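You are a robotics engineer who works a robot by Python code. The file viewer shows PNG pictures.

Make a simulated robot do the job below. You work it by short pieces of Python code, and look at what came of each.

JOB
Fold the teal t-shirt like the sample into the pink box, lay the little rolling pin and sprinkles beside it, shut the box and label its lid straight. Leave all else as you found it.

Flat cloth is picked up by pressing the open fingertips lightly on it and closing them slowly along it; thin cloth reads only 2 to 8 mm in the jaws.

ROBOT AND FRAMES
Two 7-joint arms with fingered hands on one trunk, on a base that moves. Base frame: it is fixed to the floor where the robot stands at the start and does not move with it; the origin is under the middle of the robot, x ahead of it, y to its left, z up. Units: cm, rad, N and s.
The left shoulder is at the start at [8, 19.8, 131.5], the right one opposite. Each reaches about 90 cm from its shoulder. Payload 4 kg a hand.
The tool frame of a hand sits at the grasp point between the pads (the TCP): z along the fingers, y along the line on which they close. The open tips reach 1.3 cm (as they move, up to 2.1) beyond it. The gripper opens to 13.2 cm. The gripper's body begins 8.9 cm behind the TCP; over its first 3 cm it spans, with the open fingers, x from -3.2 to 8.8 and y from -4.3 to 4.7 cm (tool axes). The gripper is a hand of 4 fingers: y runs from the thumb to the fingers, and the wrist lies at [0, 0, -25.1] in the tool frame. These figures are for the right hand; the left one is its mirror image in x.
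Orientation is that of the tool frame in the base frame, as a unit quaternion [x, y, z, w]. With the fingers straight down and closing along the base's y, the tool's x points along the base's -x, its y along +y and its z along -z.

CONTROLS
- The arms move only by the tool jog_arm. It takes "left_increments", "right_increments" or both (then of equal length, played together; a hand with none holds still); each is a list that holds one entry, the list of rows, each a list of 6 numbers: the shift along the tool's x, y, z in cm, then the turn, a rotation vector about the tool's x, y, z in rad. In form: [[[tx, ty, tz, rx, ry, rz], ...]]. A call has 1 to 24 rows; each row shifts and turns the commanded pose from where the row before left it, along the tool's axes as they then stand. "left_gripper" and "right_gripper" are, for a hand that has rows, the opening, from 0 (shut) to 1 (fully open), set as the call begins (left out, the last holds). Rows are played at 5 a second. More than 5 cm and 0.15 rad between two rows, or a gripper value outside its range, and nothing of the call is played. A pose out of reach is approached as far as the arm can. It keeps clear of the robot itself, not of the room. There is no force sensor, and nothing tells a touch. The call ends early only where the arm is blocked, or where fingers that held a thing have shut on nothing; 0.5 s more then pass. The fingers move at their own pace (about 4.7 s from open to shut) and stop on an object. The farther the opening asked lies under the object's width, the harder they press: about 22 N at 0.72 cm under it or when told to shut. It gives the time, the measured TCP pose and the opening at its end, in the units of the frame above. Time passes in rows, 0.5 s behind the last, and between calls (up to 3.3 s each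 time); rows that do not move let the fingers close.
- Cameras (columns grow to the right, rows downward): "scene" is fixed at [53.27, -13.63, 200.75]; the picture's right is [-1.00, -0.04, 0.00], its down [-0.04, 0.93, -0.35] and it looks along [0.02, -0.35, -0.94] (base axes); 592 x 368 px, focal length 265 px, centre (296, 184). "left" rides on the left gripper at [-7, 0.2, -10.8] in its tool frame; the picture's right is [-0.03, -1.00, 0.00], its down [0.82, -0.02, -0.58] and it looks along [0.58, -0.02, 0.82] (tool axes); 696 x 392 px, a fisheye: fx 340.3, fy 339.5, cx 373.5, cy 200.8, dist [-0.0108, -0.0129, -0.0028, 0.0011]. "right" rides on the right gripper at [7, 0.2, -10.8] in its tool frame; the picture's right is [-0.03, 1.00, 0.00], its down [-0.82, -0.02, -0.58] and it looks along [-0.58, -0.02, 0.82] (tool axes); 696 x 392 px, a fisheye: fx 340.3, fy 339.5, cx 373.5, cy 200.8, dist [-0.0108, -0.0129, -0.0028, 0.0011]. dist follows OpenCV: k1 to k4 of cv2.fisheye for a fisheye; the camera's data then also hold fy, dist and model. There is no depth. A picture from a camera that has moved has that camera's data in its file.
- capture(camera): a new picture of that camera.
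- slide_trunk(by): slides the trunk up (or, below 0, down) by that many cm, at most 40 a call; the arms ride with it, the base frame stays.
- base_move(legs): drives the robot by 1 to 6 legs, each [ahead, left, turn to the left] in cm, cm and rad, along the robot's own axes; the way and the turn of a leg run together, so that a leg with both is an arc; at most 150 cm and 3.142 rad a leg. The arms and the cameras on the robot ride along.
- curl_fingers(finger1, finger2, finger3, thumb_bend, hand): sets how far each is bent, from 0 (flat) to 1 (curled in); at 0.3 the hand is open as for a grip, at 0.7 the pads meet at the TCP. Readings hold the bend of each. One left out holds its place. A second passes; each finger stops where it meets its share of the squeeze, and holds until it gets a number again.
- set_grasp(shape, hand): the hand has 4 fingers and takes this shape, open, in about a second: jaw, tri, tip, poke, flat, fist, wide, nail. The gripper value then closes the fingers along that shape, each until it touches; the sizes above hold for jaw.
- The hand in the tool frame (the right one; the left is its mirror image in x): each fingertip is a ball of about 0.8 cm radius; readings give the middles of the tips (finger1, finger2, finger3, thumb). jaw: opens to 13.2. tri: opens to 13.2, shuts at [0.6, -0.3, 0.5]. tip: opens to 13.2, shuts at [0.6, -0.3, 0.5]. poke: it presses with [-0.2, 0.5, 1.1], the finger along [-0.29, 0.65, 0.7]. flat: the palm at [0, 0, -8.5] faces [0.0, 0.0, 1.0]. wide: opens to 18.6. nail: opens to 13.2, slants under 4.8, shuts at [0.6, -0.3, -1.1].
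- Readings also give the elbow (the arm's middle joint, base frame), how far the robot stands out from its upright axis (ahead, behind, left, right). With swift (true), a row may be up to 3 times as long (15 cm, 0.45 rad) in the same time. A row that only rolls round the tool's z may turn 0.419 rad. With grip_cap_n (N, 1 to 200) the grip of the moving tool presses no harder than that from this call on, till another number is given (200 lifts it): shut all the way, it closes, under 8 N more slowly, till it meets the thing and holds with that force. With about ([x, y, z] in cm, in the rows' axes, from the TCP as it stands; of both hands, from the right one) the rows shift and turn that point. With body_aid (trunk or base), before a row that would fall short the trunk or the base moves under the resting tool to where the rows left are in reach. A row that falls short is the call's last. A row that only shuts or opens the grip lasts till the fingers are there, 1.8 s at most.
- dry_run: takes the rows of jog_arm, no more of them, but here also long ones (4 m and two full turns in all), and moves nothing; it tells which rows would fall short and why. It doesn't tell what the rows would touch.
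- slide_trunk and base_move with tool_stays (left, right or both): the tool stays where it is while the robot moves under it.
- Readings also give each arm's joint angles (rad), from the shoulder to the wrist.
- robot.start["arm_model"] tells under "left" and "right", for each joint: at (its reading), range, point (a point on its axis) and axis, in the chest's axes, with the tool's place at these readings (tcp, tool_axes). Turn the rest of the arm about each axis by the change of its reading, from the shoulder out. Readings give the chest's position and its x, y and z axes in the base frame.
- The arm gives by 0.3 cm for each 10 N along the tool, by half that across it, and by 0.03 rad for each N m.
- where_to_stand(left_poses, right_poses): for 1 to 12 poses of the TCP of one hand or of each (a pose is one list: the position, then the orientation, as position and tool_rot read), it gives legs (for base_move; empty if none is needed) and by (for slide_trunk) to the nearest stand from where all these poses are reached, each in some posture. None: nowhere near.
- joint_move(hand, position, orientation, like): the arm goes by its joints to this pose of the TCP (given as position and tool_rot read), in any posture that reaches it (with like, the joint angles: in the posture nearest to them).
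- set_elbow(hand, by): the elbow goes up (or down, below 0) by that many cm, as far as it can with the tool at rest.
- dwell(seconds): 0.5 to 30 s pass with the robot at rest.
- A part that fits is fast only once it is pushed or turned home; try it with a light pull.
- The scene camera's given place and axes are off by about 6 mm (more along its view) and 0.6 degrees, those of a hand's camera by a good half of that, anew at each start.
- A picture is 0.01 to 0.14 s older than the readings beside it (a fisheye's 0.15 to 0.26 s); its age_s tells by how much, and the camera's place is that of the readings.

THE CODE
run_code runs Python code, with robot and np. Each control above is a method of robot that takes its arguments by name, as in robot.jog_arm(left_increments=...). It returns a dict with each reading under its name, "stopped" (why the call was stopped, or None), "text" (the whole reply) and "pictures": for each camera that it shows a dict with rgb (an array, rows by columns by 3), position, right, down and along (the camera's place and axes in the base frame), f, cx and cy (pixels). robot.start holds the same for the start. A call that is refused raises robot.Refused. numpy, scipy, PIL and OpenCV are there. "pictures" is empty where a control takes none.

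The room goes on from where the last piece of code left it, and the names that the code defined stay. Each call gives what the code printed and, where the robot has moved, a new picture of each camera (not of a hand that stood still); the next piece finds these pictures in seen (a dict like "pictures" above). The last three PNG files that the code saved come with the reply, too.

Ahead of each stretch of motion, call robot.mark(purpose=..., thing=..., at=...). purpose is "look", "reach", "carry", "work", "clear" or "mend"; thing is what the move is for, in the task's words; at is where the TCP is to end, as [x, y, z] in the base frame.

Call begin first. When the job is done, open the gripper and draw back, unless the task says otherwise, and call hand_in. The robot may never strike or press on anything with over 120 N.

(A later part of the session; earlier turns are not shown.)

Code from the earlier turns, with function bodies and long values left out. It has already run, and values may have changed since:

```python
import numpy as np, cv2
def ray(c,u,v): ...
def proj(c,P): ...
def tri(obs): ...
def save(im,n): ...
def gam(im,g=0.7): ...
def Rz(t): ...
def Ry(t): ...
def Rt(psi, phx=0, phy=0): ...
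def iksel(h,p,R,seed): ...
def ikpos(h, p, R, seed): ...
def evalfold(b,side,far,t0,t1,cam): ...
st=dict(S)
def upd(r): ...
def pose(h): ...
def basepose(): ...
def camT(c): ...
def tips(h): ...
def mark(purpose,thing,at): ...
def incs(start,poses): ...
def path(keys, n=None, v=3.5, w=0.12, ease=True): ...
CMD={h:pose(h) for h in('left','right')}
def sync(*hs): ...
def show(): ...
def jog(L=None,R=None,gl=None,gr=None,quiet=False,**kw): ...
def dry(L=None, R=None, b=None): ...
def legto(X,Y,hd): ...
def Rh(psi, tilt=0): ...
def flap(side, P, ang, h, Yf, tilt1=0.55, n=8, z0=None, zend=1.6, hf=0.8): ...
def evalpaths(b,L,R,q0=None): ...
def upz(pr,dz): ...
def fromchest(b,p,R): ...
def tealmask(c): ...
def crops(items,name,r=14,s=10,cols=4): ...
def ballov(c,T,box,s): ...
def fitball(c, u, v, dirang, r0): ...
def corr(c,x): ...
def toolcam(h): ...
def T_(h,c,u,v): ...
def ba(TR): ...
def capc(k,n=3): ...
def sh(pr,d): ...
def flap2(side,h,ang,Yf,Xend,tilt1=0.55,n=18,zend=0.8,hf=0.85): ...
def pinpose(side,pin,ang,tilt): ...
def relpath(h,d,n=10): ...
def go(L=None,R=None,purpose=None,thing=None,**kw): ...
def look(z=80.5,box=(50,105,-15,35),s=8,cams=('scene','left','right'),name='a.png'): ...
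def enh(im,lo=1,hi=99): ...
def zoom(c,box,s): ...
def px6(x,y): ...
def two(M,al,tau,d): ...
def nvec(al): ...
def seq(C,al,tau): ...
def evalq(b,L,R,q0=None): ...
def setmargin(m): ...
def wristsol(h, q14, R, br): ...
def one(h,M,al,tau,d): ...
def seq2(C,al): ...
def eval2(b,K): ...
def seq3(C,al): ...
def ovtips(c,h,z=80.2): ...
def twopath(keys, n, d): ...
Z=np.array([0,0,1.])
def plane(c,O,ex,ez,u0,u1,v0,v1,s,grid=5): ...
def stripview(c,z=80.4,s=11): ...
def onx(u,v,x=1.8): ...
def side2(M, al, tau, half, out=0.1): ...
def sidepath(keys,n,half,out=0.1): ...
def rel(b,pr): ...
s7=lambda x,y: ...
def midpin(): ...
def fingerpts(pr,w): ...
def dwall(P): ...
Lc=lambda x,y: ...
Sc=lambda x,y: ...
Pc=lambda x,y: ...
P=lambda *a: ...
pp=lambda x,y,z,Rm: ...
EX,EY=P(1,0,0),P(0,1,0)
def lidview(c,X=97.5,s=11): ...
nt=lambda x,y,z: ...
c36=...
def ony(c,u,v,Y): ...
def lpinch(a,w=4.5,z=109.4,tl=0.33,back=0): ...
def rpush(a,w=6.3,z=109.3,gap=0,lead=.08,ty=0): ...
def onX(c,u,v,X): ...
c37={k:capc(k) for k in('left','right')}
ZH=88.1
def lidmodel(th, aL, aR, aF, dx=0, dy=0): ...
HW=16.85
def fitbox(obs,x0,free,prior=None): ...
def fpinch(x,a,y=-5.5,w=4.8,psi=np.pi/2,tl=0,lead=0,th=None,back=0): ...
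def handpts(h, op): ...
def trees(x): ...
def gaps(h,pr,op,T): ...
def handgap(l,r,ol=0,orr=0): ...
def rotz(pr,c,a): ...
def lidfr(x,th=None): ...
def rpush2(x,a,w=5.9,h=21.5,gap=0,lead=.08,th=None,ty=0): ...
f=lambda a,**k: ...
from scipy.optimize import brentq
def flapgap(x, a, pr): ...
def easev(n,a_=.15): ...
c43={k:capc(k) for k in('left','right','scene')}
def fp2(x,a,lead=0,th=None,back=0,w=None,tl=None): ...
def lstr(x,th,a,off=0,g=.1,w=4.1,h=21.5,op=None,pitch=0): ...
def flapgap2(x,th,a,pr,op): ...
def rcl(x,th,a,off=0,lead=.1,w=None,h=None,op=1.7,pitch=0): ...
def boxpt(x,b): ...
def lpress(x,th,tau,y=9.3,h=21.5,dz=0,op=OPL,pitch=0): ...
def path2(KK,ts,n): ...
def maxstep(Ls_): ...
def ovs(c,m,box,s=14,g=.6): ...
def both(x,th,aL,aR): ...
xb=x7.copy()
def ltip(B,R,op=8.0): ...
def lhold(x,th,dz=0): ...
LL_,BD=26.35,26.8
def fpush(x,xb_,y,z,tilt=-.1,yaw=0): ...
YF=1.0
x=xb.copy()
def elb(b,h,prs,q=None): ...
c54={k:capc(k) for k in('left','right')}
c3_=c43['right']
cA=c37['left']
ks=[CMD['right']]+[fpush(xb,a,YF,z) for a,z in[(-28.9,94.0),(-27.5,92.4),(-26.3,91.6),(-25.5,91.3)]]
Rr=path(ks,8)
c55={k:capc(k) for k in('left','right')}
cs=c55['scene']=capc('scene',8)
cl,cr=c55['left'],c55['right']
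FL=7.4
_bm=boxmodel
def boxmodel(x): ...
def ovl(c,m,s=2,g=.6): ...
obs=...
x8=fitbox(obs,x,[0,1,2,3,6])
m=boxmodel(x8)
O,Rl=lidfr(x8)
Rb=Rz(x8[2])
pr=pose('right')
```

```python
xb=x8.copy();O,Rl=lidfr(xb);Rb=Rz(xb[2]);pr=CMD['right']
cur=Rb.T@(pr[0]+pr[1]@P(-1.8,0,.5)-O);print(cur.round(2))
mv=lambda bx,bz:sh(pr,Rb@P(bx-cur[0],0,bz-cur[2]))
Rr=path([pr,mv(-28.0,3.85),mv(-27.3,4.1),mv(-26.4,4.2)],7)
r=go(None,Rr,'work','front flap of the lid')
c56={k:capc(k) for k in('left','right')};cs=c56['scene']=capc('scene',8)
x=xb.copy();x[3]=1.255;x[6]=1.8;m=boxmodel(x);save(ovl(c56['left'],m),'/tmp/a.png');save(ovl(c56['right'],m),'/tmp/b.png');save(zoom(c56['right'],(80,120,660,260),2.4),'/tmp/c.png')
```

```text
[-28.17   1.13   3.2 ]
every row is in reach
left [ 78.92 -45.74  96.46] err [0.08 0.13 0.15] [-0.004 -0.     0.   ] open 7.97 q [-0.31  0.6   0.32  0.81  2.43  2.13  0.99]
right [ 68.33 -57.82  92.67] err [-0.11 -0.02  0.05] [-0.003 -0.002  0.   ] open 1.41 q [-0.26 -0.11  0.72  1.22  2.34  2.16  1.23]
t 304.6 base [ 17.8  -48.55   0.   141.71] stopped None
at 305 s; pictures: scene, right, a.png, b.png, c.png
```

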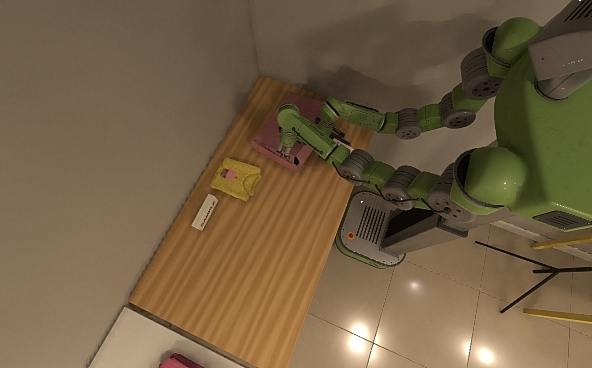

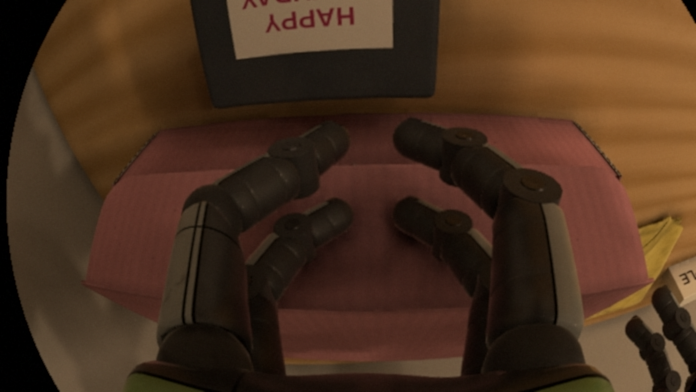

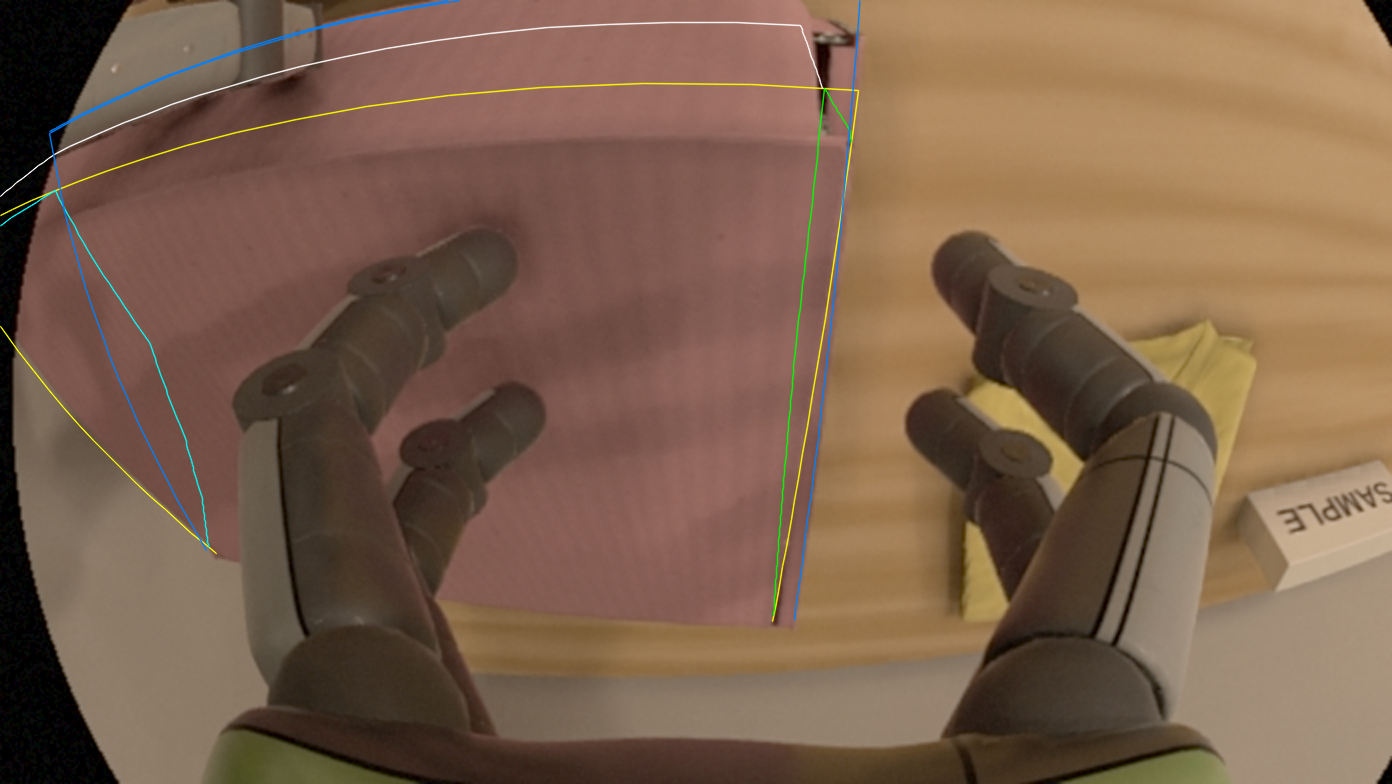

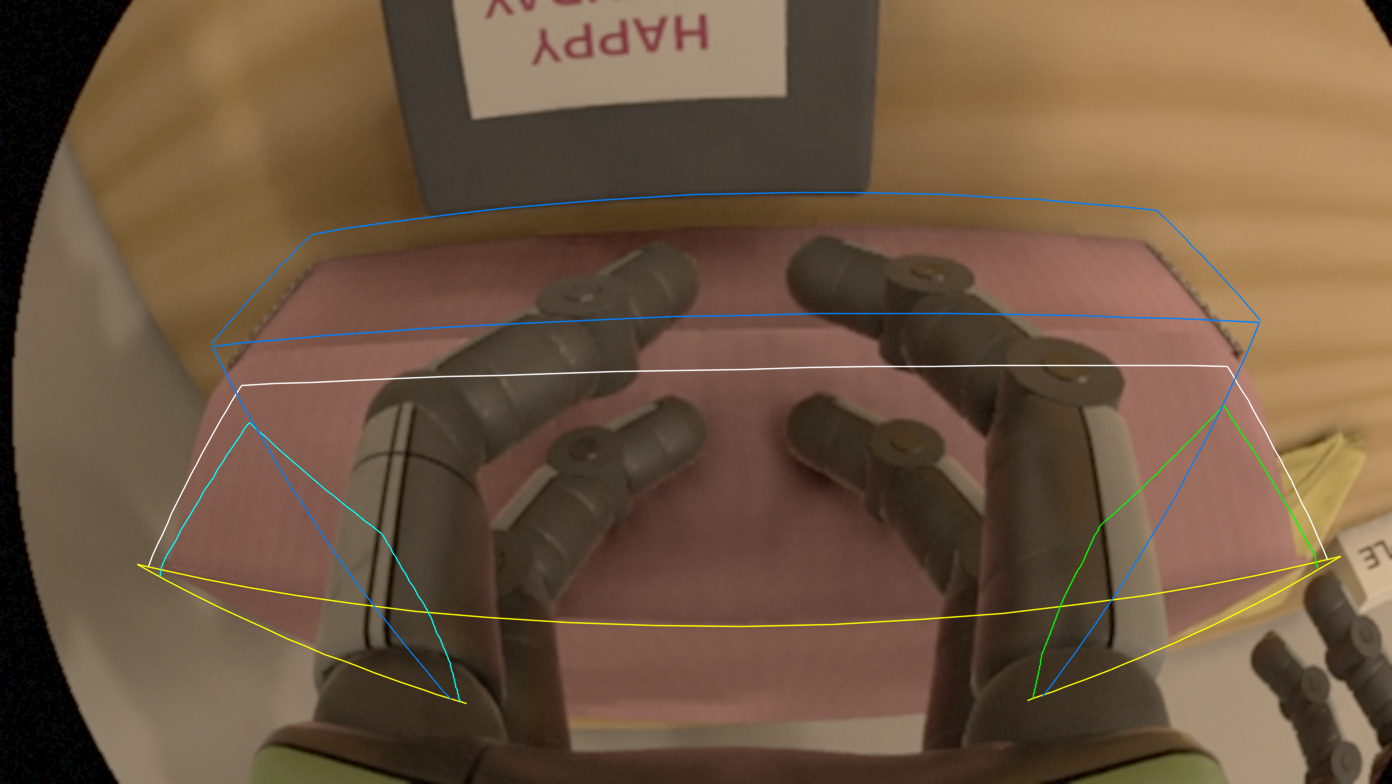

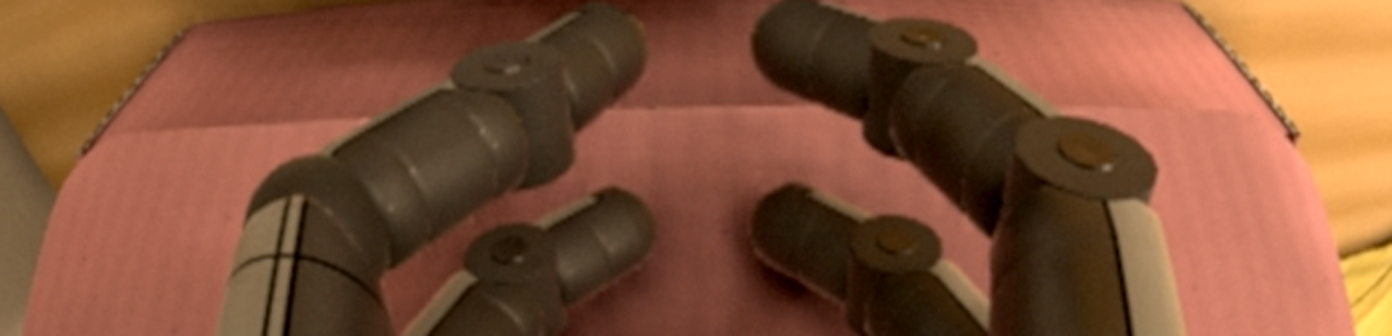

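```python
cl,cr=c56['left'],c56['right']
obs=[(cl,'lid',1,848/2,146/2),(cl,'lid',(1,2),400/2,157/2),(cl,'rim',0,796/2,628/2),(cl,'lid',3,215/2,557/2),(cl,'bot',0,862/2,34/2),
(cr,'lid',(1,2),740/2,620/2),(cr,'lid',2,164/2,570/2),(cr,'lid',1,1308/2,562/2),(cr,'F',(1,2),780/2,328/2),(cr,'F',(1,2),300/2,346/2),(cr,'bot',1,1144/2,242/2),(cr,'bot',2,321/2,262/2),(cr,'bot',(0,1),1240/2,352/2)]
x=xb.copy();x[0]+=1.6;x9=fitbox(obs,x,[0,1,2,3,6]);xb=x9.copy();m=boxmodel(xb)
O,Rl=lidfr(xb);Rb=Rz(xb[2])
print('tip',(Rb.T@(m['F'][1]-O)).round(2),'crease',(Rb.T@(m['F'][0]-O)).round(2))
pr=pose('left');print([(Rl.T@(pr[0]+pr[1]@np.array(t)-O)).round(2) for t in st['left_fingertips']])
pr=pose('right');print([(Rb.T@(pr[0]+pr[1]@np.array(t)-O)).round(2) for t in st['right_fingertips']])
save(ovl(cl,m),'/tmp/a.png')
def lwall(x,xf,op,th=None,press=0,gi=.0,yo=17.7,pitch=0,lift=0):
    th=x[3] if th is None else th;ph=np.pi/2-th;d=op+1.6
    A_=P(xf,yo,.7-press+lift);zi=-xf*np.tan(ph)+(.95+gi)/np.cos(ph);B_=P(xf,yo-np.sqrt(d*d-(zi-A_[2])**2),zi)
    A_=boxpt(x,A_);B_=boxpt(x,B_);u=(A_-B_)/d;fw=Rz(x[2])@Ry(pitch)@EX;z=np.cross(u,fw);z/=np.linalg.norm(z)
    if z[2]>0:z=-z
    y=-u;xx=np.cross(y,z);return ((A_+B_)/2+xx*1.8-z*.5,np.c_[xx,y,z])
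b=np.array(basepose())
for db in([0,0,0,0],[0,0,0,-9],[5,0,0,-7]):
  for xf,op,pt in[(-17,11.4,0),(-17,11.4,-.2),(-19.5,11.4,-.1),(-14,11.4,-.25)]:
    Lq=[lwall(xb,xf,op,pitch=pt,lift=3),lwall(xb,xf,op,pitch=pt,press=.6),lwall(xb,xf,op,th=1.35,pitch=pt,press=.6),lwall(xb,xf,op,th=1.58,pitch=pt)]
    print(db,xf,op,pt,Lq[1][0].round(1),Lq[1][1][:,2].round(2),[ (o[1][3:6],o[2]) for o in elb(b+db,'left',Lq[1:2])]);r=dry(Lq,[CMD['right']]*4,b=b+db)
```

```text
fit [ 97.522 -63.691  -0.163   1.285   1.55    1.55    1.436   0.   ] res [ 0.   1.  -2.  -3.1  4.   4.7  5.3 -2.4  0.5  1.4  1.3 -1.3  0.   0.
 -0.4  0.5  2.3 -1.  -0.1 -1.3 -1.5]
tip [-28.3   16.25   0.68] crease [-25.28  16.25   7.44]
[array([ 1.11,  9.84, 24.33]), array([ 2.19,  9.93, 20.91]), array([ 1.91, 19.33, 20.88]), array([ 0.85, 19.38, 24.51])]
[array([-31.51,   2.64,   3.91]), array([-27.89,   2.71,   4.11]), array([-27.89,  -0.56,   4.17]), array([-31.47,  -0.56,   3.81])]
[0, 0, 0, 0] -17 11.4 0 [ 84.5 -49.3  91.6] [-0.07 -0.45 -0.89] [(array([0.87, 2.83, 1.97]), np.float64(6.22))]
left hand would fall short: row 1, 2, 3, 4 (row 1: joint 5 at its end (1 is at the shoulder); short by 1.6 cm and 0.035 rad; the last pose is in reach with the trunk moved by -10.0 cm; with body_aid the robot looks for a place from which the rows are in reach)
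[0, 0, 0, 0] -17 11.4 -0.2 [ 84.4 -49.1  91.9] [ 0.1  -0.47 -0.88] [(array([1.07, 2.83, 1.88]), np.float64(5.64))]
left hand would fall short: row 2, 3, 4 (row 2: joint 5 at its end (1 is at the shoulder); short by 1.7 cm and 0.227 rad; another posture of the arm reaches the last pose; with body_aid the robot looks for a place from which the rows are in reach)
[0, 0, 0, 0] -19.5 11.4 -0.1 [ 82.  -48.5  92.1] [ 0.   -0.52 -0.86] [(array([1.16, 2.83, 1.91]), np.float64(5.18))]
left hand would fall short: row 2, 3, 4 (row 2: joint 5 at its end (1 is at the shoulder); short by 1.7 cm and 0.244 rad; another posture of the arm reaches the last pose; with body_aid the robot looks for a place from which the rows are in reach)
[0, 0, 0, 0] -14 11.4 -0.25 [ 87.3 -49.8  91.5] [ 0.17 -0.41 -0.9 ] [(array([0.9 , 2.83, 1.67]), np.float64(5.19))]
left hand would fall short: row 2, 3, 4 (row 2: joint 5 at its end (1 is at the shoulder); short by 1.6 cm and 0.227 rad; the last pose is in reach with the trunk moved by -5.0 cm; with body_aid the robot looks for a place from which the rows are in reach)
[0, 0, 0, -9] -17 11.4 0 [ 84.5 -49.3  91.6] [-0.07 -0.45 -0.89] [(array([0.76, 2.83, 2.07]), np.float64(2.49))]
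left hand would fall short: row 2, 3, 4 (row 2: joint 5 at its end (1 is at the shoulder); short by 0.8 cm and 0.122 rad; the last pose is in reach with the trunk moved by -5.0 cm; with body_aid the robot looks for a place from which the rows are in reach)
[0, 0, 0, -9] -17 11.4 -0.2 [ 84.4 -49.1  91.9] [ 0.1  -0.47 -0.88] [(array([1.32, 2.83, 2.07]), np.float64(2.58))]
left hand would fall short: row 2, 3 (row 2: joint 5 at its end (1 is at the shoulder); short by 0.7 cm and 0.087 rad; another posture of the arm reaches the last pose; with body_aid the robot looks for a place from which the rows are in reach)
[0, 0, 0, -9] -19.5 11.4 -0.1 [ 82.  -48.5  92.1] [ 0.   -0.52 -0.86] [(array([1.31, 2.83, 2.22]), np.float64(2.55))]
left hand would fall short: row 2 (row 2: joint 5 at its end (1 is at the shoulder); short by 0.7 cm and 0.087 rad; another posture of the arm reaches the last pose; with body_aid the robot looks for a place from which the rows are in reach)
[0, 0, 0, -9] -14 11.4 -0.25 [ 87.3 -49.8  91.5] [ 0.17 -0.41 -0.9 ] [(array([1.14, 2.83, 1.84]), np.float64(2.34))]
left hand would fall short: row 2, 3 (row 2: joint 5 at its end (1 is at the shoulder); short by 0.7 cm and 0.087 rad; another posture of the arm reaches the last pose; with body_aid the robot looks for a place from which the rows are in reach)
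[5, 0, 0, -7] -17 11.4 0 [ 84.5 -49.3  91.6] [-0.07 -0.45 -0.89] [(array([1.21, 2.83, 2.18]), np.float64(1.01))]
every row is in reach
[5, 0, 0, -7] -17 11.4 -0.2 [ 84.4 -49.1  91.9] [ 0.1  -0.47 -0.88] [(array([1.46, 2.83, 2.11]), np.float64(1.51))]
left hand would fall short: row 2 (row 2: joint 5 at its end (1 is at the shoulder); short by 0.4 cm and 0.052 rad; another posture of the arm reaches the last pose; with body_aid the robot looks for a place from which the rows are in reach)
[5, 0, 0, -7] -19.5 11.4 -0.1 [ 82.  -48.5  92.1] [ 0.   -0.52 -0.86] [(array([1.5 , 2.83, 2.26]), np.float64(1.54))]
left hand would fall short: row 2 (row 2: joint 5 at its end (1 is at the shoulder); short by 0.3 cm and 0.052 rad; another posture of the arm reaches the last pose; with body_aid the robot looks for a place from which the rows are in reach)
[5, 0, 0, -7] -14 11.4 -0.25 [ 87.3 -49.8  91.5] [ 0.17 -0.41 -0.9 ] [(array([1.39, 2.83, 1.96]), np.float64(1.3))]
every row is in reach
at 305 s; pictures: scene, a.png
```

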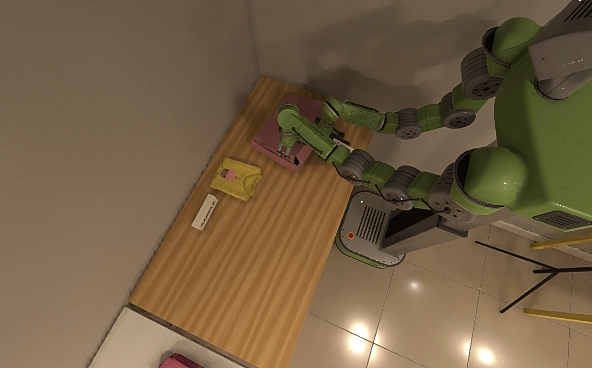

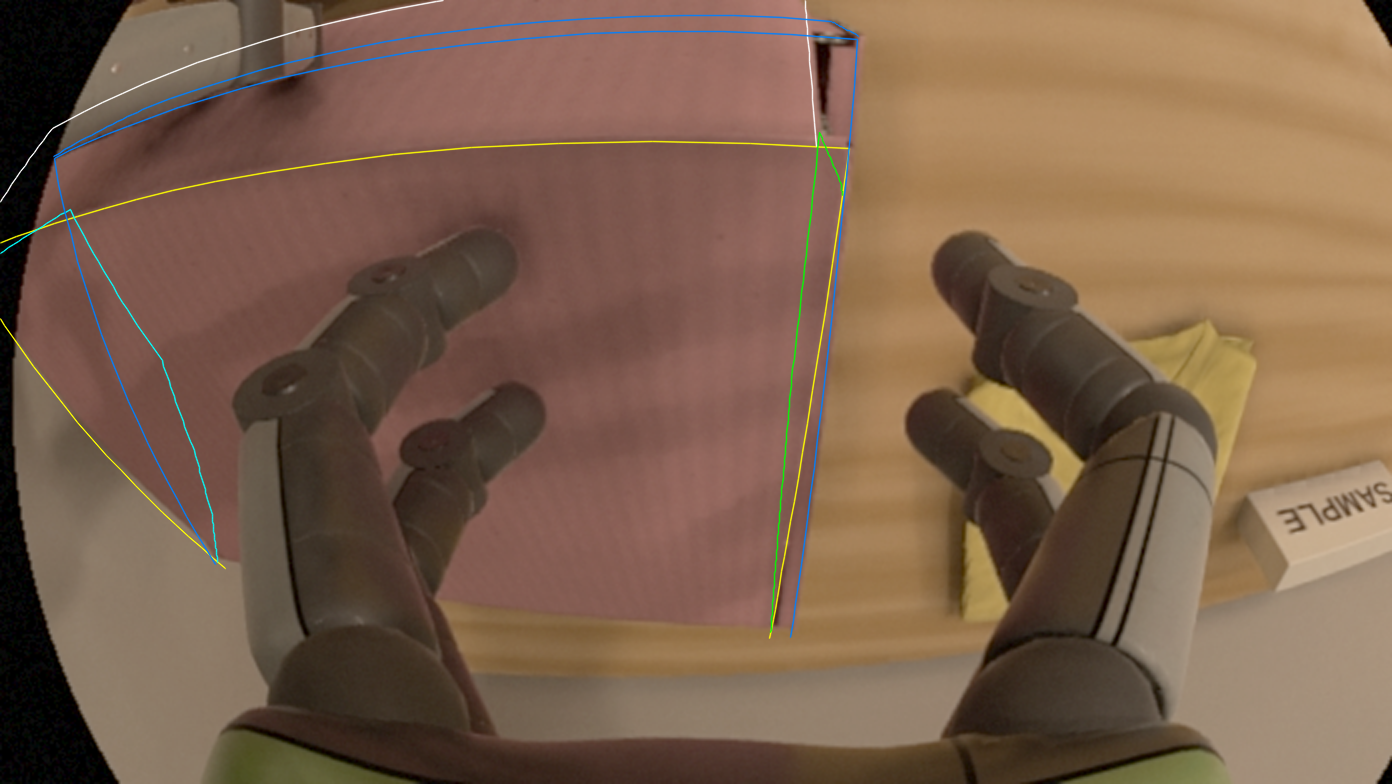

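```python
pr=CMD['right'];Rend=sh(pr,Rb@P(2,0,-2.6))
for db in([6,0,0,-9],[6,0,0,-13],[4,0,0,-13],[2,0,0,-16],[8,0,0,-8],[5,6,0,-9],[0,0,0,-18]):
  for xf,op,pt in[(-17,11.4,0),(-17,12.8,0)]:
    Lq=[lwall(xb,xf,op,pitch=pt,lift=3),lwall(xb,xf,op,pitch=pt,press=.6),lwall(xb,xf,op,th=1.35,pitch=pt,press=.6),lwall(xb,xf,op,th=1.58,pitch=pt)]
    print(db,op,[(o[1][3:6],o[2]) for o in elb(b+db,'left',Lq[1:2]+Lq[3:])],[(o[0],o[1][4:6],o[2]) for o in elb(b+db,'right',[pr,Rend])])
```

```text
[6, 0, 0, -9] 11.4 [(array([1.01, 2.83, 2.22]), np.float64(0.01)), (array([0.92, 2.37, 2.21]), np.float64(0.01))] [(array([ 15., -18., -26.]), array([2.05, 2.58]), np.float64(0.0)), (array([ 16., -17., -27.]), array([2.14, 2.47]), np.float64(0.0))]
[6, 0, 0, -9] 12.8 [(array([0.86, 2.81, 2.18]), np.float64(0.0)), (array([0.75, 2.4 , 2.14]), np.float64(0.01))] [(array([ 15., -18., -26.]), array([2.05, 2.58]), np.float64(0.0)), (array([ 16., -17., -27.]), array([2.14, 2.47]), np.float64(0.0))]
[6, 0, 0, -13] 11.4 [(array([0.88, 2.78, 2.32]), np.float64(0.0)), (array([0.77, 2.3 , 2.31]), np.float64(0.01))] [(array([ 15., -17., -24.]), array([1.91, 2.74]), np.float64(0.01)), (array([ 17., -17., -25.]), array([2.  , 2.64]), np.float64(0.0))]
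[6, 0, 0, -13] 12.8 [(array([0.88, 2.72, 2.32]), np.float64(0.0)), (array([0.77, 2.31, 2.3 ]), np.float64(0.0))] [(array([ 15., -17., -24.]), array([1.91, 2.74]), np.float64(0.01)), (array([ 17., -17., -25.]), array([2.  , 2.64]), np.float64(0.0))]
[4, 0, 0, -13] 11.4 [(array([0.79, 2.82, 2.23]), np.float64(0.0)), (array([0.69, 2.37, 2.21]), np.float64(0.01))] [(array([ 17., -17., -24.]), array([1.93, 2.72]), np.float64(0.01)), (array([ 19., -17., -25.]), array([2.02, 2.62]), np.float64(0.0))]
[4, 0, 0, -13] 12.8 [(array([0.79, 2.77, 2.24]), np.float64(0.0)), (array([0.68, 2.37, 2.2 ]), np.float64(0.01))] [(array([ 17., -17., -24.]), array([1.93, 2.72]), np.float64(0.01)), (array([ 19., -17., -25.]), array([2.02, 2.62]), np.float64(0.0))]
[2, 0, 0, -16] 11.4 [(array([0.7 , 2.82, 2.24]), np.float64(0.0)), (array([0.6 , 2.37, 2.2 ]), np.float64(0.02))] [(array([ 19., -16., -21.]), array([1.86, 2.8 ]), np.float64(0.0)), (array([ 21., -16., -23.]), array([1.95, 2.7 ]), np.float64(0.0))]
[2, 0, 0, -16] 12.8 [(array([0.7 , 2.77, 2.24]), np.float64(0.0)), (array([0.59, 2.38, 2.19]), np.float64(0.01))] [(array([ 19., -16., -21.]), array([1.86, 2.8 ]), np.float64(0.0)), (array([ 21., -16., -23.]), array([1.95, 2.7 ]), np.float64(0.0))]
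[8, 0, 0, -8] 11.4 [(array([0.99, 2.83, 2.22]), np.float64(0.0)), (array([0.89, 2.36, 2.22]), np.float64(0.01))] [(array([ 13., -18., -27.]), array([2.07, 2.55]), np.float64(0.0)), (array([ 14., -18., -28.]), array([2.16, 2.44]), np.float64(0.0))]
[8, 0, 0, -8] 12.8 [(array([0.94, 2.79, 2.21]), np.float64(0.0)), (array([0.83, 2.38, 2.19]), np.float64(0.0))] [(array([ 13., -18., -27.]), array([2.07, 2.55]), np.float64(0.0)), (array([ 14., -18., -28.]), array([2.16, 2.44]), np.float64(0.0))]
[5, 6, 0, -9] 11.4 [(array([1.2 , 2.83, 2.15]), np.float64(1.42)), (array([0.85, 2.5 , 1.98]), np.float64(0.0))] [(array([ 15., -19., -26.]), array([2.08, 2.56]), np.float64(0.0)), (array([ 16., -19., -27.]), array([2.17, 2.45]), np.float64(0.0))]
[5, 6, 0, -9] 12.8 [(array([1.12, 2.83, 2.1 ]), np.float64(0.55)), (array([0.8 , 2.51, 1.96]), np.float64(0.0))] [(array([ 15., -19., -26.]), array([2.08, 2.56]), np.float64(0.0)), (array([ 16., -19., -27.]), array([2.17, 2.45]), np.float64(0.0))]
[0, 0, 0, -18] 11.4 [(array([0.69, 2.83, 2.22]), np.float64(0.02)), (array([0.57, 2.4 , 2.16]), np.float64(0.0))] [(array([ 21., -16., -20.]), array([1.83, 2.83]), np.float64(0.0)), (array([ 23., -16., -21.]), array([1.92, 2.74]), np.float64(0.0))]
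[0, 0, 0, -18] 12.8 [(array([0.59, 2.8 , 2.19]), np.float64(0.01)), (array([0.48, 2.43, 2.11]), np.float64(0.02))] [(array([ 21., -16., -20.]), array([1.83, 2.83]), np.float64(0.0)), (array([ 23., -16., -21.]), array([1.92, 2.74]), np.float64(0.0))]
at 305 s; pictures: none, as the robot has not moved
```

```python
db=np.array([7,0,0,-10]);XF_=-16.5;OPW=12.8
Lq=[CMD['left'],lwall(xb,XF_,OPW,lift=3),lwall(xb,XF_,OPW,th=1.25,press=.9),lwall(xb,XF_,OPW,th=1.35,press=.6),lwall(xb,XF_,OPW,th=1.58)]
rr=dry(Lq,[CMD['right']]*3+[Rend]*2,b=b+db)
if 'every row' in rr['text']:
    mark('reach','left wall of the box',Lq[2][0])
    r=upd(robot.base_move(legs=[legto(b[0]+7,b[1],b[2])],tool_stays='both'));print(r['stopped']);show()
    r=upd(robot.slide_trunk(by=-10,tool_stays='both'));print(r['stopped']);show()
    c57={k:capc(k) for k in('left','right')}
    save(ovl(c57['left'],m),'/tmp/a.png');save(ovl(c57['right'],m),'/tmp/b.png')
```

```text
every row is in reach
None
left [ 78.96 -45.82  96.38] err [0.12 0.04 0.07] [-0.    -0.    -0.004] open 7.94 q [-0.35  0.26  0.52  1.06  2.29  2.34  0.9 ]
right [ 68.4  -57.89  92.68] err [-0.05 -0.09  0.06] [-0.007 -0.004  0.   ] open 1.54 q [-0.31 -0.36  0.79  1.43  2.31  2.2   1.25]
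t 307.1 base [ 2.4500e+01 -4.8420e+01  1.0000e-02  1.4201e+02] stopped None
None
left [ 78.96 -45.87  96.49] err [ 0.12 -0.01  0.18] [-0.    -0.    -0.004] open 7.94 q [-0.35  0.28  0.56  1.12  2.15  2.54  0.75]
right [ 68.41 -57.91  92.82] err [-0.04 -0.11  0.2 ] [-0.007 -0.004  0.   ] open 1.54 q [-0.31 -0.35  0.83  1.5   2.17  2.4   1.11]
t 309.9 base [ 2.4510e+01 -4.8420e+01  1.0000e-02  1.3829e+02] stopped None
at 310 s; pictures: scene, a.png, b.png
```

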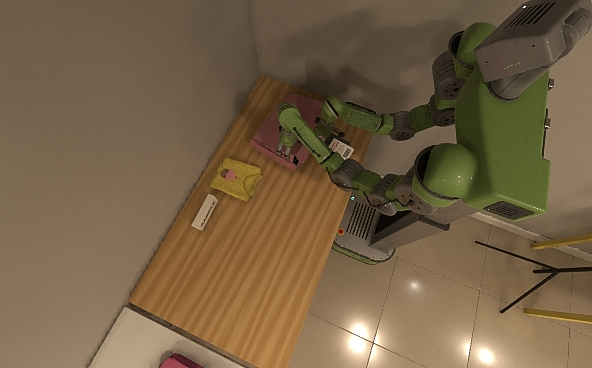

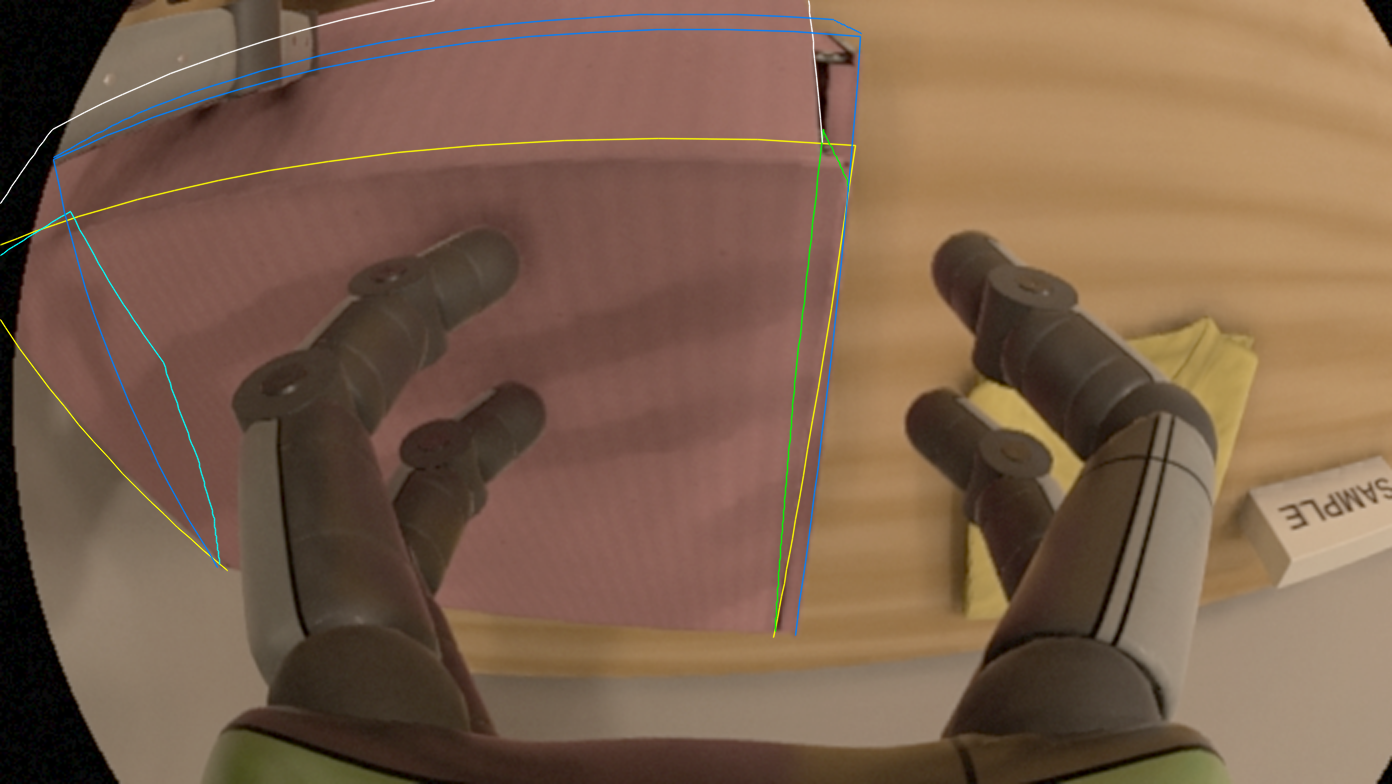

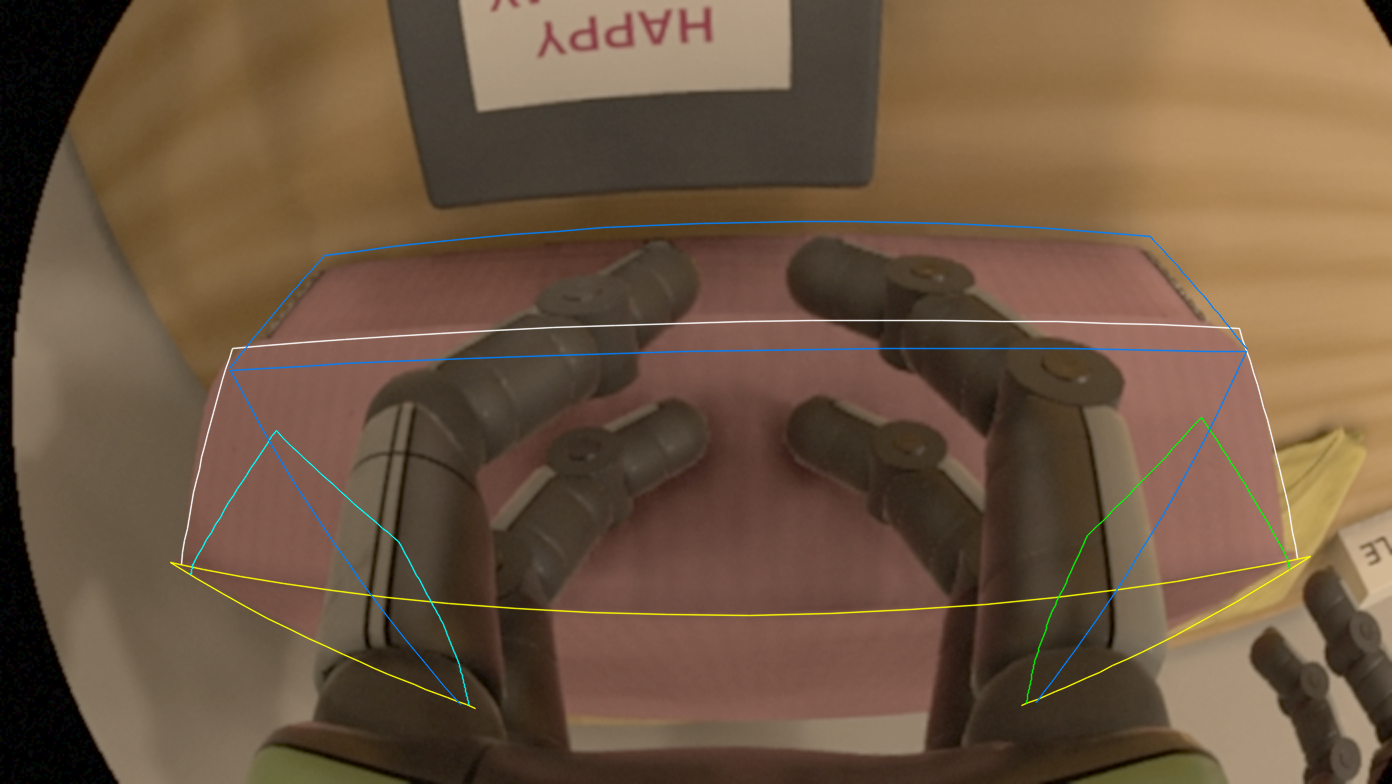

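```python
print(r['text'])
cl,cr=c57['left'],c57['right']
obs=[(cl,'lid',1,851/2,166/2),(cl,'lid',(1,2),400/2,175/2),(cl,'rim',0,797/2,635/2),(cl,'bot',0,856/2,56/2),
(cr,'lid',(1,2),740/2,613/2),(cr,'lid',2,176/2,566/2),(cr,'lid',1,1300/2,560/2),(cr,'F',(1,2),780/2,316/2),(cr,'F',(1,2),300/2,336/2),(cr,'bot',1,1145/2,251/2),(cr,'bot',2,326/2,270/2)]
x=xb.copy();x[0]+=.6;xb=fitbox(obs,x,[0,1,2,3,6]);m=boxmodel(xb);O,Rl=lidfr(xb);Rb=Rz(xb[2])
print('tip',(Rb.T@(m['F'][1]-O)).round(2),'crease',(Rb.T@(m['F'][0]-O)).round(2))
pr=pose('right');print([(Rb.T@(pr[0]+pr[1]@np.array(t)-O)).round(2) for t in st['right_fingertips']])
sync();b=np.array(basepose())
for xf in(-16.5,-17.5):
  Lq=[CMD['left'],lwall(xb,xf,OPW,lift=3),lwall(xb,xf,OPW,th=1.27,press=.9),lwall(xb,xf,OPW,th=1.35,press=.6),lwall(xb,xf,OPW,th=1.58)]
  rr=dry(Lq);print([(o[1][3:6],o[2]) for o in elb(b,'left',Lq)])
```

```text
time: 309.9
left_position: [58.58, -70.05, 96.49]
left_tool_rot: [0.968, -0.25, -0.002, 0.01]
left_opening: 7.94
left_shape: jaw
left_bend: [0.46, 0.46, 0.46, 0.46]
left_fingertips: [[-1.79, 4.75, 0.42], [1.78, 4.77, 0.48], [1.82, -4.63, 0.53], [-1.96, -4.72, 0.51]]
left_joint angles: [-0.353, 0.276, 0.564, 1.115, 2.149, 2.538, 0.754]
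left_elbow: [35.8, -50.5, 113.6]
right_position: [44.56, -77.77, 92.82]
right_tool_rot: [0.249, 0.967, -0.016, 0.05]
right_opening: 1.54
right_shape: jaw
right_bend: [0.65, 0.65, 0.65, 0.66]
right_fingertips: [[1.8, 1.6, 0.47], [-1.86, 1.53, 0.45], [-1.83, -1.61, 0.56], [1.8, -1.6, 0.58]]
right_joint angles: [-0.311, -0.354, 0.829, 1.499, 2.173, 2.405, 1.112]
right_elbow: [12.7, -75.4, 109.3]
right hand out of reach, approached as far as the arm can: row 1
trunk travel left (down, up): [-79.2, 4.8]
robot x, y, heading: [6.53, -53.88, -0.337]
stands out: [60.0, 28.0, 28.0, 28.0]
chest position: [6.91, -54.06, 138.29]
chest axes: [[0.9423, -0.3347, -0.0018], [0.3347, 0.9423, 0.0004], [0.0016, -0.001, 1.0]]
fit [ 98.154 -63.774  -0.162   1.296   1.55    1.55    1.301   0.   ] res [-0.7  0.8 -0.9 -1.8  3.3  1.2 -1.5  1.4  3.2 -0.1 -1.9 -0.5 -0.6  0.7
  0.4 -1.6  1.  -1.3]
tip [-29.19  16.25   0.82] crease [-25.36  16.25   7.15]
[array([-32.05,   2.57,   4.05]), array([-28.41,   2.52,   4.46]), array([-28.41,  -0.62,   4.36]), array([-32.02,  -0.63,   3.96])]
left hand would fall short: row 3 (row 3: joint 5 at its end (1 is at the shoulder); short by 0.5 cm and 0.052 rad; another posture of the arm reaches the last pose; with body_aid the robot looks for a place from which the rows are in reach)
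[(array([1.09, 2.16, 2.52]), np.float64(0.01)), (array([0.85, 2.57, 2.07]), np.float64(0.01)), (array([1.01, 2.83, 2.09]), np.float64(2.01)), (array([0.91, 2.82, 1.96]), np.float64(0.0)), (array([0.78, 2.53, 1.91]), np.float64(0.0))]
left hand would fall short: row 3 (row 3: joint 5 at its end (1 is at the shoulder); short by 0.5 cm and 0.052 rad; another posture of the arm reaches the last pose; with body_aid the robot looks for a place from which the rows are in reach)
[(array([1.09, 2.16, 2.52]), np.float64(0.01)), (array([0.9 , 2.57, 2.12]), np.float64(0.0)), (array([1.26, 2.83, 2.11]), np.float64(1.78)), (array([1.17, 2.81, 2.01]), np.float64(0.0)), (array([1.04, 2.51, 1.96]), np.float64(0.0))]
at 310 s; pictures: scene
```

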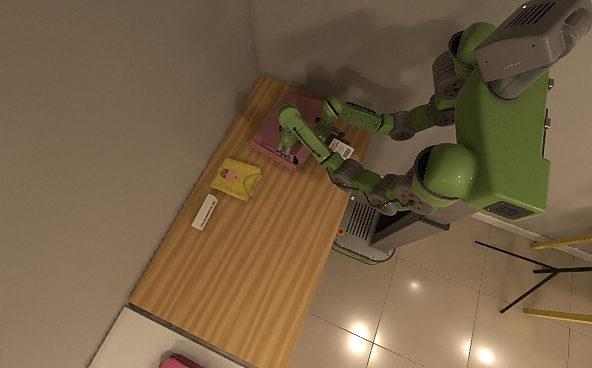

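```python
def lwall2(x,xf,op,th=None,press=0,gi=0,yo=17.7,pitch=.15,lift=0):
    # rear outer tip on the wall top at lateral yo
    lf=0;y_=yo
    for i in range(6):
        pr=lwall(x,xf,op,th=th,press=press,gi=gi,yo=y_,pitch=pitch,lift=lift+lf)
        v=Rz(x[2]).T@(pr[0]+pr[1]@P(1.8,-(op/2+.8),.5)-P(x[0],x[1],ZH));lf+=(.7-press+lift)-v[2];y_+=yo-v[1]
    return pr
OPW=13.0
for xf in(-16.5,-18):
  for pt in(.1,.2,.3):
    Lq=[lwall2(xb,xf,OPW,th=1.25,lift=2.5,pitch=pt),lwall2(xb,xf,OPW,th=1.25,press=.8,pitch=pt),lwall2(xb,xf,OPW,th=1.35,press=.8,pitch=pt)]
    pr=Lq[1];print(xf,pt,pr[1][:,2].round(2),[(Rb.T@(pr[0]+pr[1]@P(a,c*7.3,.5)-O)).round(1) for a,c in[(-1.8,1),(1.8,1),(-1.8,-1),(1.8,-1)]],[(o[1][3:6],o[2]) for o in elb(b,'left',Lq)]);rr=dry(Lq)
```

```text
-16.5 0.1 [-0.16 -0.41 -0.9 ] [array([-16.5,   4.7,   6.5]), array([-12.9,   4.5,   6.2]), array([-16.5,  17.8,   0.2]), array([-12.9,  17.7,  -0.1])] [(array([0.67, 2.66, 2.05]), np.float64(0.0)), (array([0.99, 2.83, 2.11]), np.float64(1.85)), (array([0.73, 2.83, 1.93]), np.float64(0.01))]
left hand would fall short: row 2 (row 2: joint 5 at its end (1 is at the shoulder); short by 0.4 cm and 0.052 rad; another posture of the arm reaches the last pose; with body_aid the robot looks for a place from which the rows are in reach)
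-16.5 0.2 [-0.24 -0.37 -0.9 ] [array([-16.5,   4.7,   6.5]), array([-13. ,   4.4,   5.9]), array([-16.5,  18. ,   0.5]), array([-13. ,  17.7,  -0.1])] [(array([0.39, 2.73, 1.91]), np.float64(0.39)), (array([0.7 , 2.83, 2.09]), np.float64(1.98)), (array([0.41, 2.83, 1.88]), np.float64(1.06))]
left hand would fall short: row 2, 3 (row 2: joint 5 at its end (1 is at the shoulder); short by 0.7 cm and 0.087 rad; the last pose is in reach with the trunk moved by -5.0 cm; with body_aid the robot looks for a place from which the rows are in reach)
-16.5 0.3 [-0.33 -0.32 -0.89] [array([-16.5,   4.6,   6.5]), array([-13. ,   4.2,   5.6]), array([-16.5,  18.1,   0.8]), array([-13. ,  17.7,  -0.1])] [(array([0.12, 2.81, 1.76]), np.float64(2.56)), (array([0.46, 2.81, 2.06]), np.float64(2.65)), (array([0.25, 2.81, 1.88]), np.float64(2.43))]
left hand would fall short: row 1, 2, 3 (row 1: the arm is stretched; short by 1.4 cm and 0.052 rad; the last pose is in reach with the trunk moved by -10.0 cm; with body_aid the robot looks for a place from which the rows are in reach)
-18 0.1 [-0.16 -0.44 -0.88] [array([-18. ,   4.9,   7. ]), array([-14.4,   4.8,   6.7]), array([-18. ,  17.8,   0.2]), array([-14.4,  17.7,  -0.1])] [(array([0.79, 2.64, 2.16]), np.float64(0.0)), (array([1.01, 2.83, 2.18]), np.float64(1.67)), (array([0.89, 2.79, 2.05]), np.float64(0.01))]
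left hand would fall short: row 2 (row 2: joint 5 at its end (1 is at the shoulder); short by 0.3 cm and 0.035 rad; another posture of the arm reaches the last pose; with body_aid the robot looks for a place from which the rows are in reach)
-18 0.2 [-0.25 -0.4  -0.88] [array([-18. ,   4.9,   7. ]), array([-14.5,   4.6,   6.4]), array([-18. ,  18. ,   0.5]), array([-14.5,  17.7,  -0.1])] [(array([0.57, 2.66, 2.11]), np.float64(0.01)), (array([0.9 , 2.83, 2.16]), np.float64(1.46)), (array([0.56, 2.83, 1.94]), np.float64(0.0))]
left hand would fall short: row 2 (row 2: joint 5 at its end (1 is at the shoulder); short by 0.3 cm and 0.035 rad; another posture of the arm reaches the last pose; with body_aid the robot looks for a place from which the rows are in reach)
-18 0.3 [-0.33 -0.36 -0.87] [array([-18. ,   4.9,   7. ]), array([-14.5,   4.5,   6.1]), array([-18. ,  18.1,   0.8]), array([-14.5,  17.7,  -0.1])] [(array([0.09, 2.83, 1.72]), np.float64(1.19)), (array([0.64, 2.83, 2.11]), np.float64(1.86)), (array([0.45, 2.83, 1.9 ]), np.float64(1.49))]
left hand would fall short: row 1, 2, 3 (row 1: the arm is stretched; short by 0.5 cm and 0.017 rad; the last pose is in reach with the trunk moved by -5.0 cm; with body_aid the robot looks for a place from which the rows are in reach)
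at 310 s; pictures: scene
```

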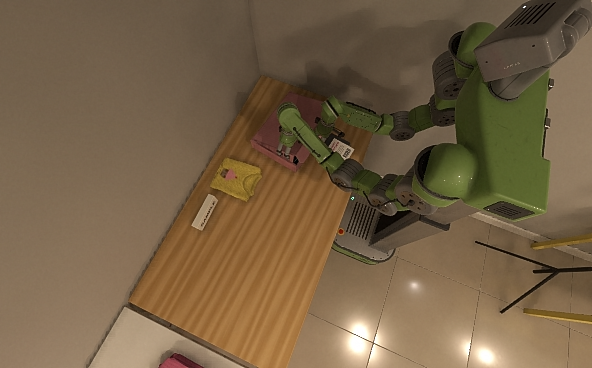

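```python
def lwall3(x,xo,gam_,op,th=None,press=0,gi=0,yo=17.7,lift=0):
    th=x[3] if th is None else th;ph=np.pi/2-th;d=op+1.6;A_=P(xo,yo,.7-press+lift);hv=P(-np.sin(gam_),np.cos(gam_),0)
    inner=lambda t:A_-d*(hv*np.cos(t)-Z*np.sin(t))
    t=brentq(lambda t:inner(t)[2]-(-inner(t)[0]*np.tan(ph)+(.95+gi)/np.cos(ph)),-.6,1.2)
    R=Rz(x[2])@Rz(gam_)@Rt(np.pi,t,0)
    return (boxpt(x,A_)-R@P(-1.8,-d/2,.5),R)
Rn=fpush(xb,-25.4,4.5,92.5)
for xo,g_ in[(-19,.5),(-20.5,.6),(-21,.8)]:
    Lq=[lwall3(xb,xo,g_,OPW,th=1.25,lift=2.5),lwall3(xb,xo,g_,OPW,th=1.24,press=.9),lwall3(xb,xo,g_,OPW,th=1.35,press=.9),lwall3(xb,xo,g_,OPW,th=1.6,lift=.5)]
    pr=Lq[1];print(xo,g_,pr[1][:,2].round(2),[(Rb.T@(pr[0]+pr[1]@P(a,c*7.3,.5)-O)).round(1) for a,c in[(-1.8,1),(1.8,1),(-1.8,-1),(1.8,-1)]],[(o[1][3:7],o[2]) for o in elb(b,'left',Lq)])
    x=xb.copy();x[3]=1.24;print(gaps('left',pr,OPW,trees(x)),[handgap(l,Rn,OPW,1.6) for l in Lq]);rr=dry(Lq,[Rn]*4)
```

```text
-19 0.5 [ 0.12 -0.36 -0.93] [array([-12.5,   5.8,   5.3]), array([-9.4,  7.6,  5.3]), array([-19. ,  17.7,  -0.2]), array([-15.8,  19.4,  -0.2])] [(array([0.92, 2.56, 2.03, 1.57]), np.float64(0.0)), (array([1.3 , 2.83, 1.91, 1.56]), np.float64(0.44)), (array([1.19, 2.75, 1.91, 1.58]), np.float64(0.0)), (array([0.75, 2.52, 1.86, 1.7 ]), np.float64(0.02))]
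{'lid': 0.0, 'L': -0.2, 'R': 20.4, 'F': 3.1} [3.7, 4.0, 3.8, 4.4]
every row is in reach
-20.5 0.6 [ 0.16 -0.35 -0.92] [array([-12.9,   6.6,   5.4]), array([-9.9,  8.6,  5.4]), array([-20.5,  17.7,  -0.2]), array([-17.5,  19.7,  -0.2])] [(array([1.01, 2.54, 2.07, 1.64]), np.float64(0.0)), (array([1.41, 2.82, 1.91, 1.66]), np.float64(0.34)), (array([1.3 , 2.72, 1.94, 1.67]), np.float64(0.0)), (array([0.88, 2.48, 1.95, 1.75]), np.float64(0.01))]
{'lid': -0.0, 'L': -0.2, 'R': 21.2, 'F': 2.7} [2.9, 3.2, 3.0, 3.9]
every row is in reach
-21 0.8 [ 0.21 -0.28 -0.94] [array([-11.2,   8.2,   4.8]), array([-8.7, 10.7,  4.8]), array([-21. ,  17.7,  -0.2]), array([-18.5,  20.3,  -0.2])] [(array([0.97, 2.5 , 2.06, 1.84]), np.float64(0.0)), (array([1.23, 2.78, 1.85, 1.88]), np.float64(0.0)), (array([1.12, 2.69, 1.89, 1.89]), np.float64(0.0)), (array([0.71, 2.5 , 1.93, 1.94]), np.float64(0.01))]
{'lid': -0.3, 'L': -0.3, 'R': 22.9, 'F': 2.9} [4.2, 3.2, 3.5, 5.2]
every row is in reach
at 310 s; pictures: scene
```

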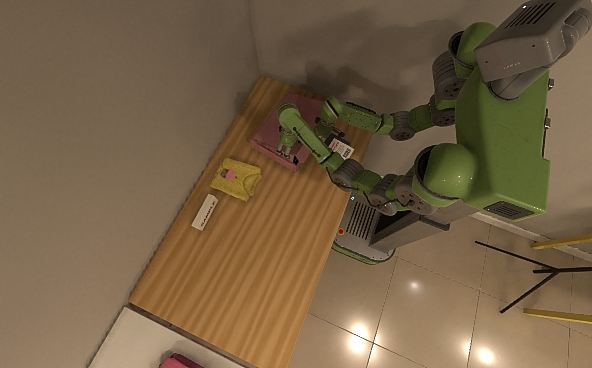

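```python
def toolpt(c,pr,u,v,xt):
    o,d=ray(c,u,v);o=pr[1].T@(o-pr[0]);d=pr[1].T@d;return (o+d*(xt-o[0])/d[0]).round(2)
pr=pose('left');cl=c57['left']
for nm,u,v,xt in[('dj',385,277,-2.75),('kn',283,385,-2.85),('dj o',1035,288,-2.75),('base',345,690,-2.6),('base o',1075,690,-2.6),('tip',485,262,-1.8)]:print(nm,toolpt(cl,pr,u/2,v/2,xt))
print(robot.start['left_opening'],robot.start['left_fingertips'])
c0=robot.start['pictures']['left'];save(cv2.resize(gam(c0['rgb'],.6),None,fx=2,fy=2,interpolation=cv2.INTER_CUBIC),'/tmp/a.png')
```

```text
dj [-2.75  5.45 -2.06]
kn [-2.85  5.39 -5.33]
dj o [-2.75 -4.91 -2.16]
base [-2.6   2.69 -9.06]
base o [-2.6  -2.88 -8.9 ]
tip [-1.8   4.7   0.56]
13.18 [[-1.72, 7.44, 0.52], [1.86, 7.49, 0.52], [1.83, -7.37, 0.5], [-1.78, -7.36, 0.48]]
at 310 s; pictures: a.png
```

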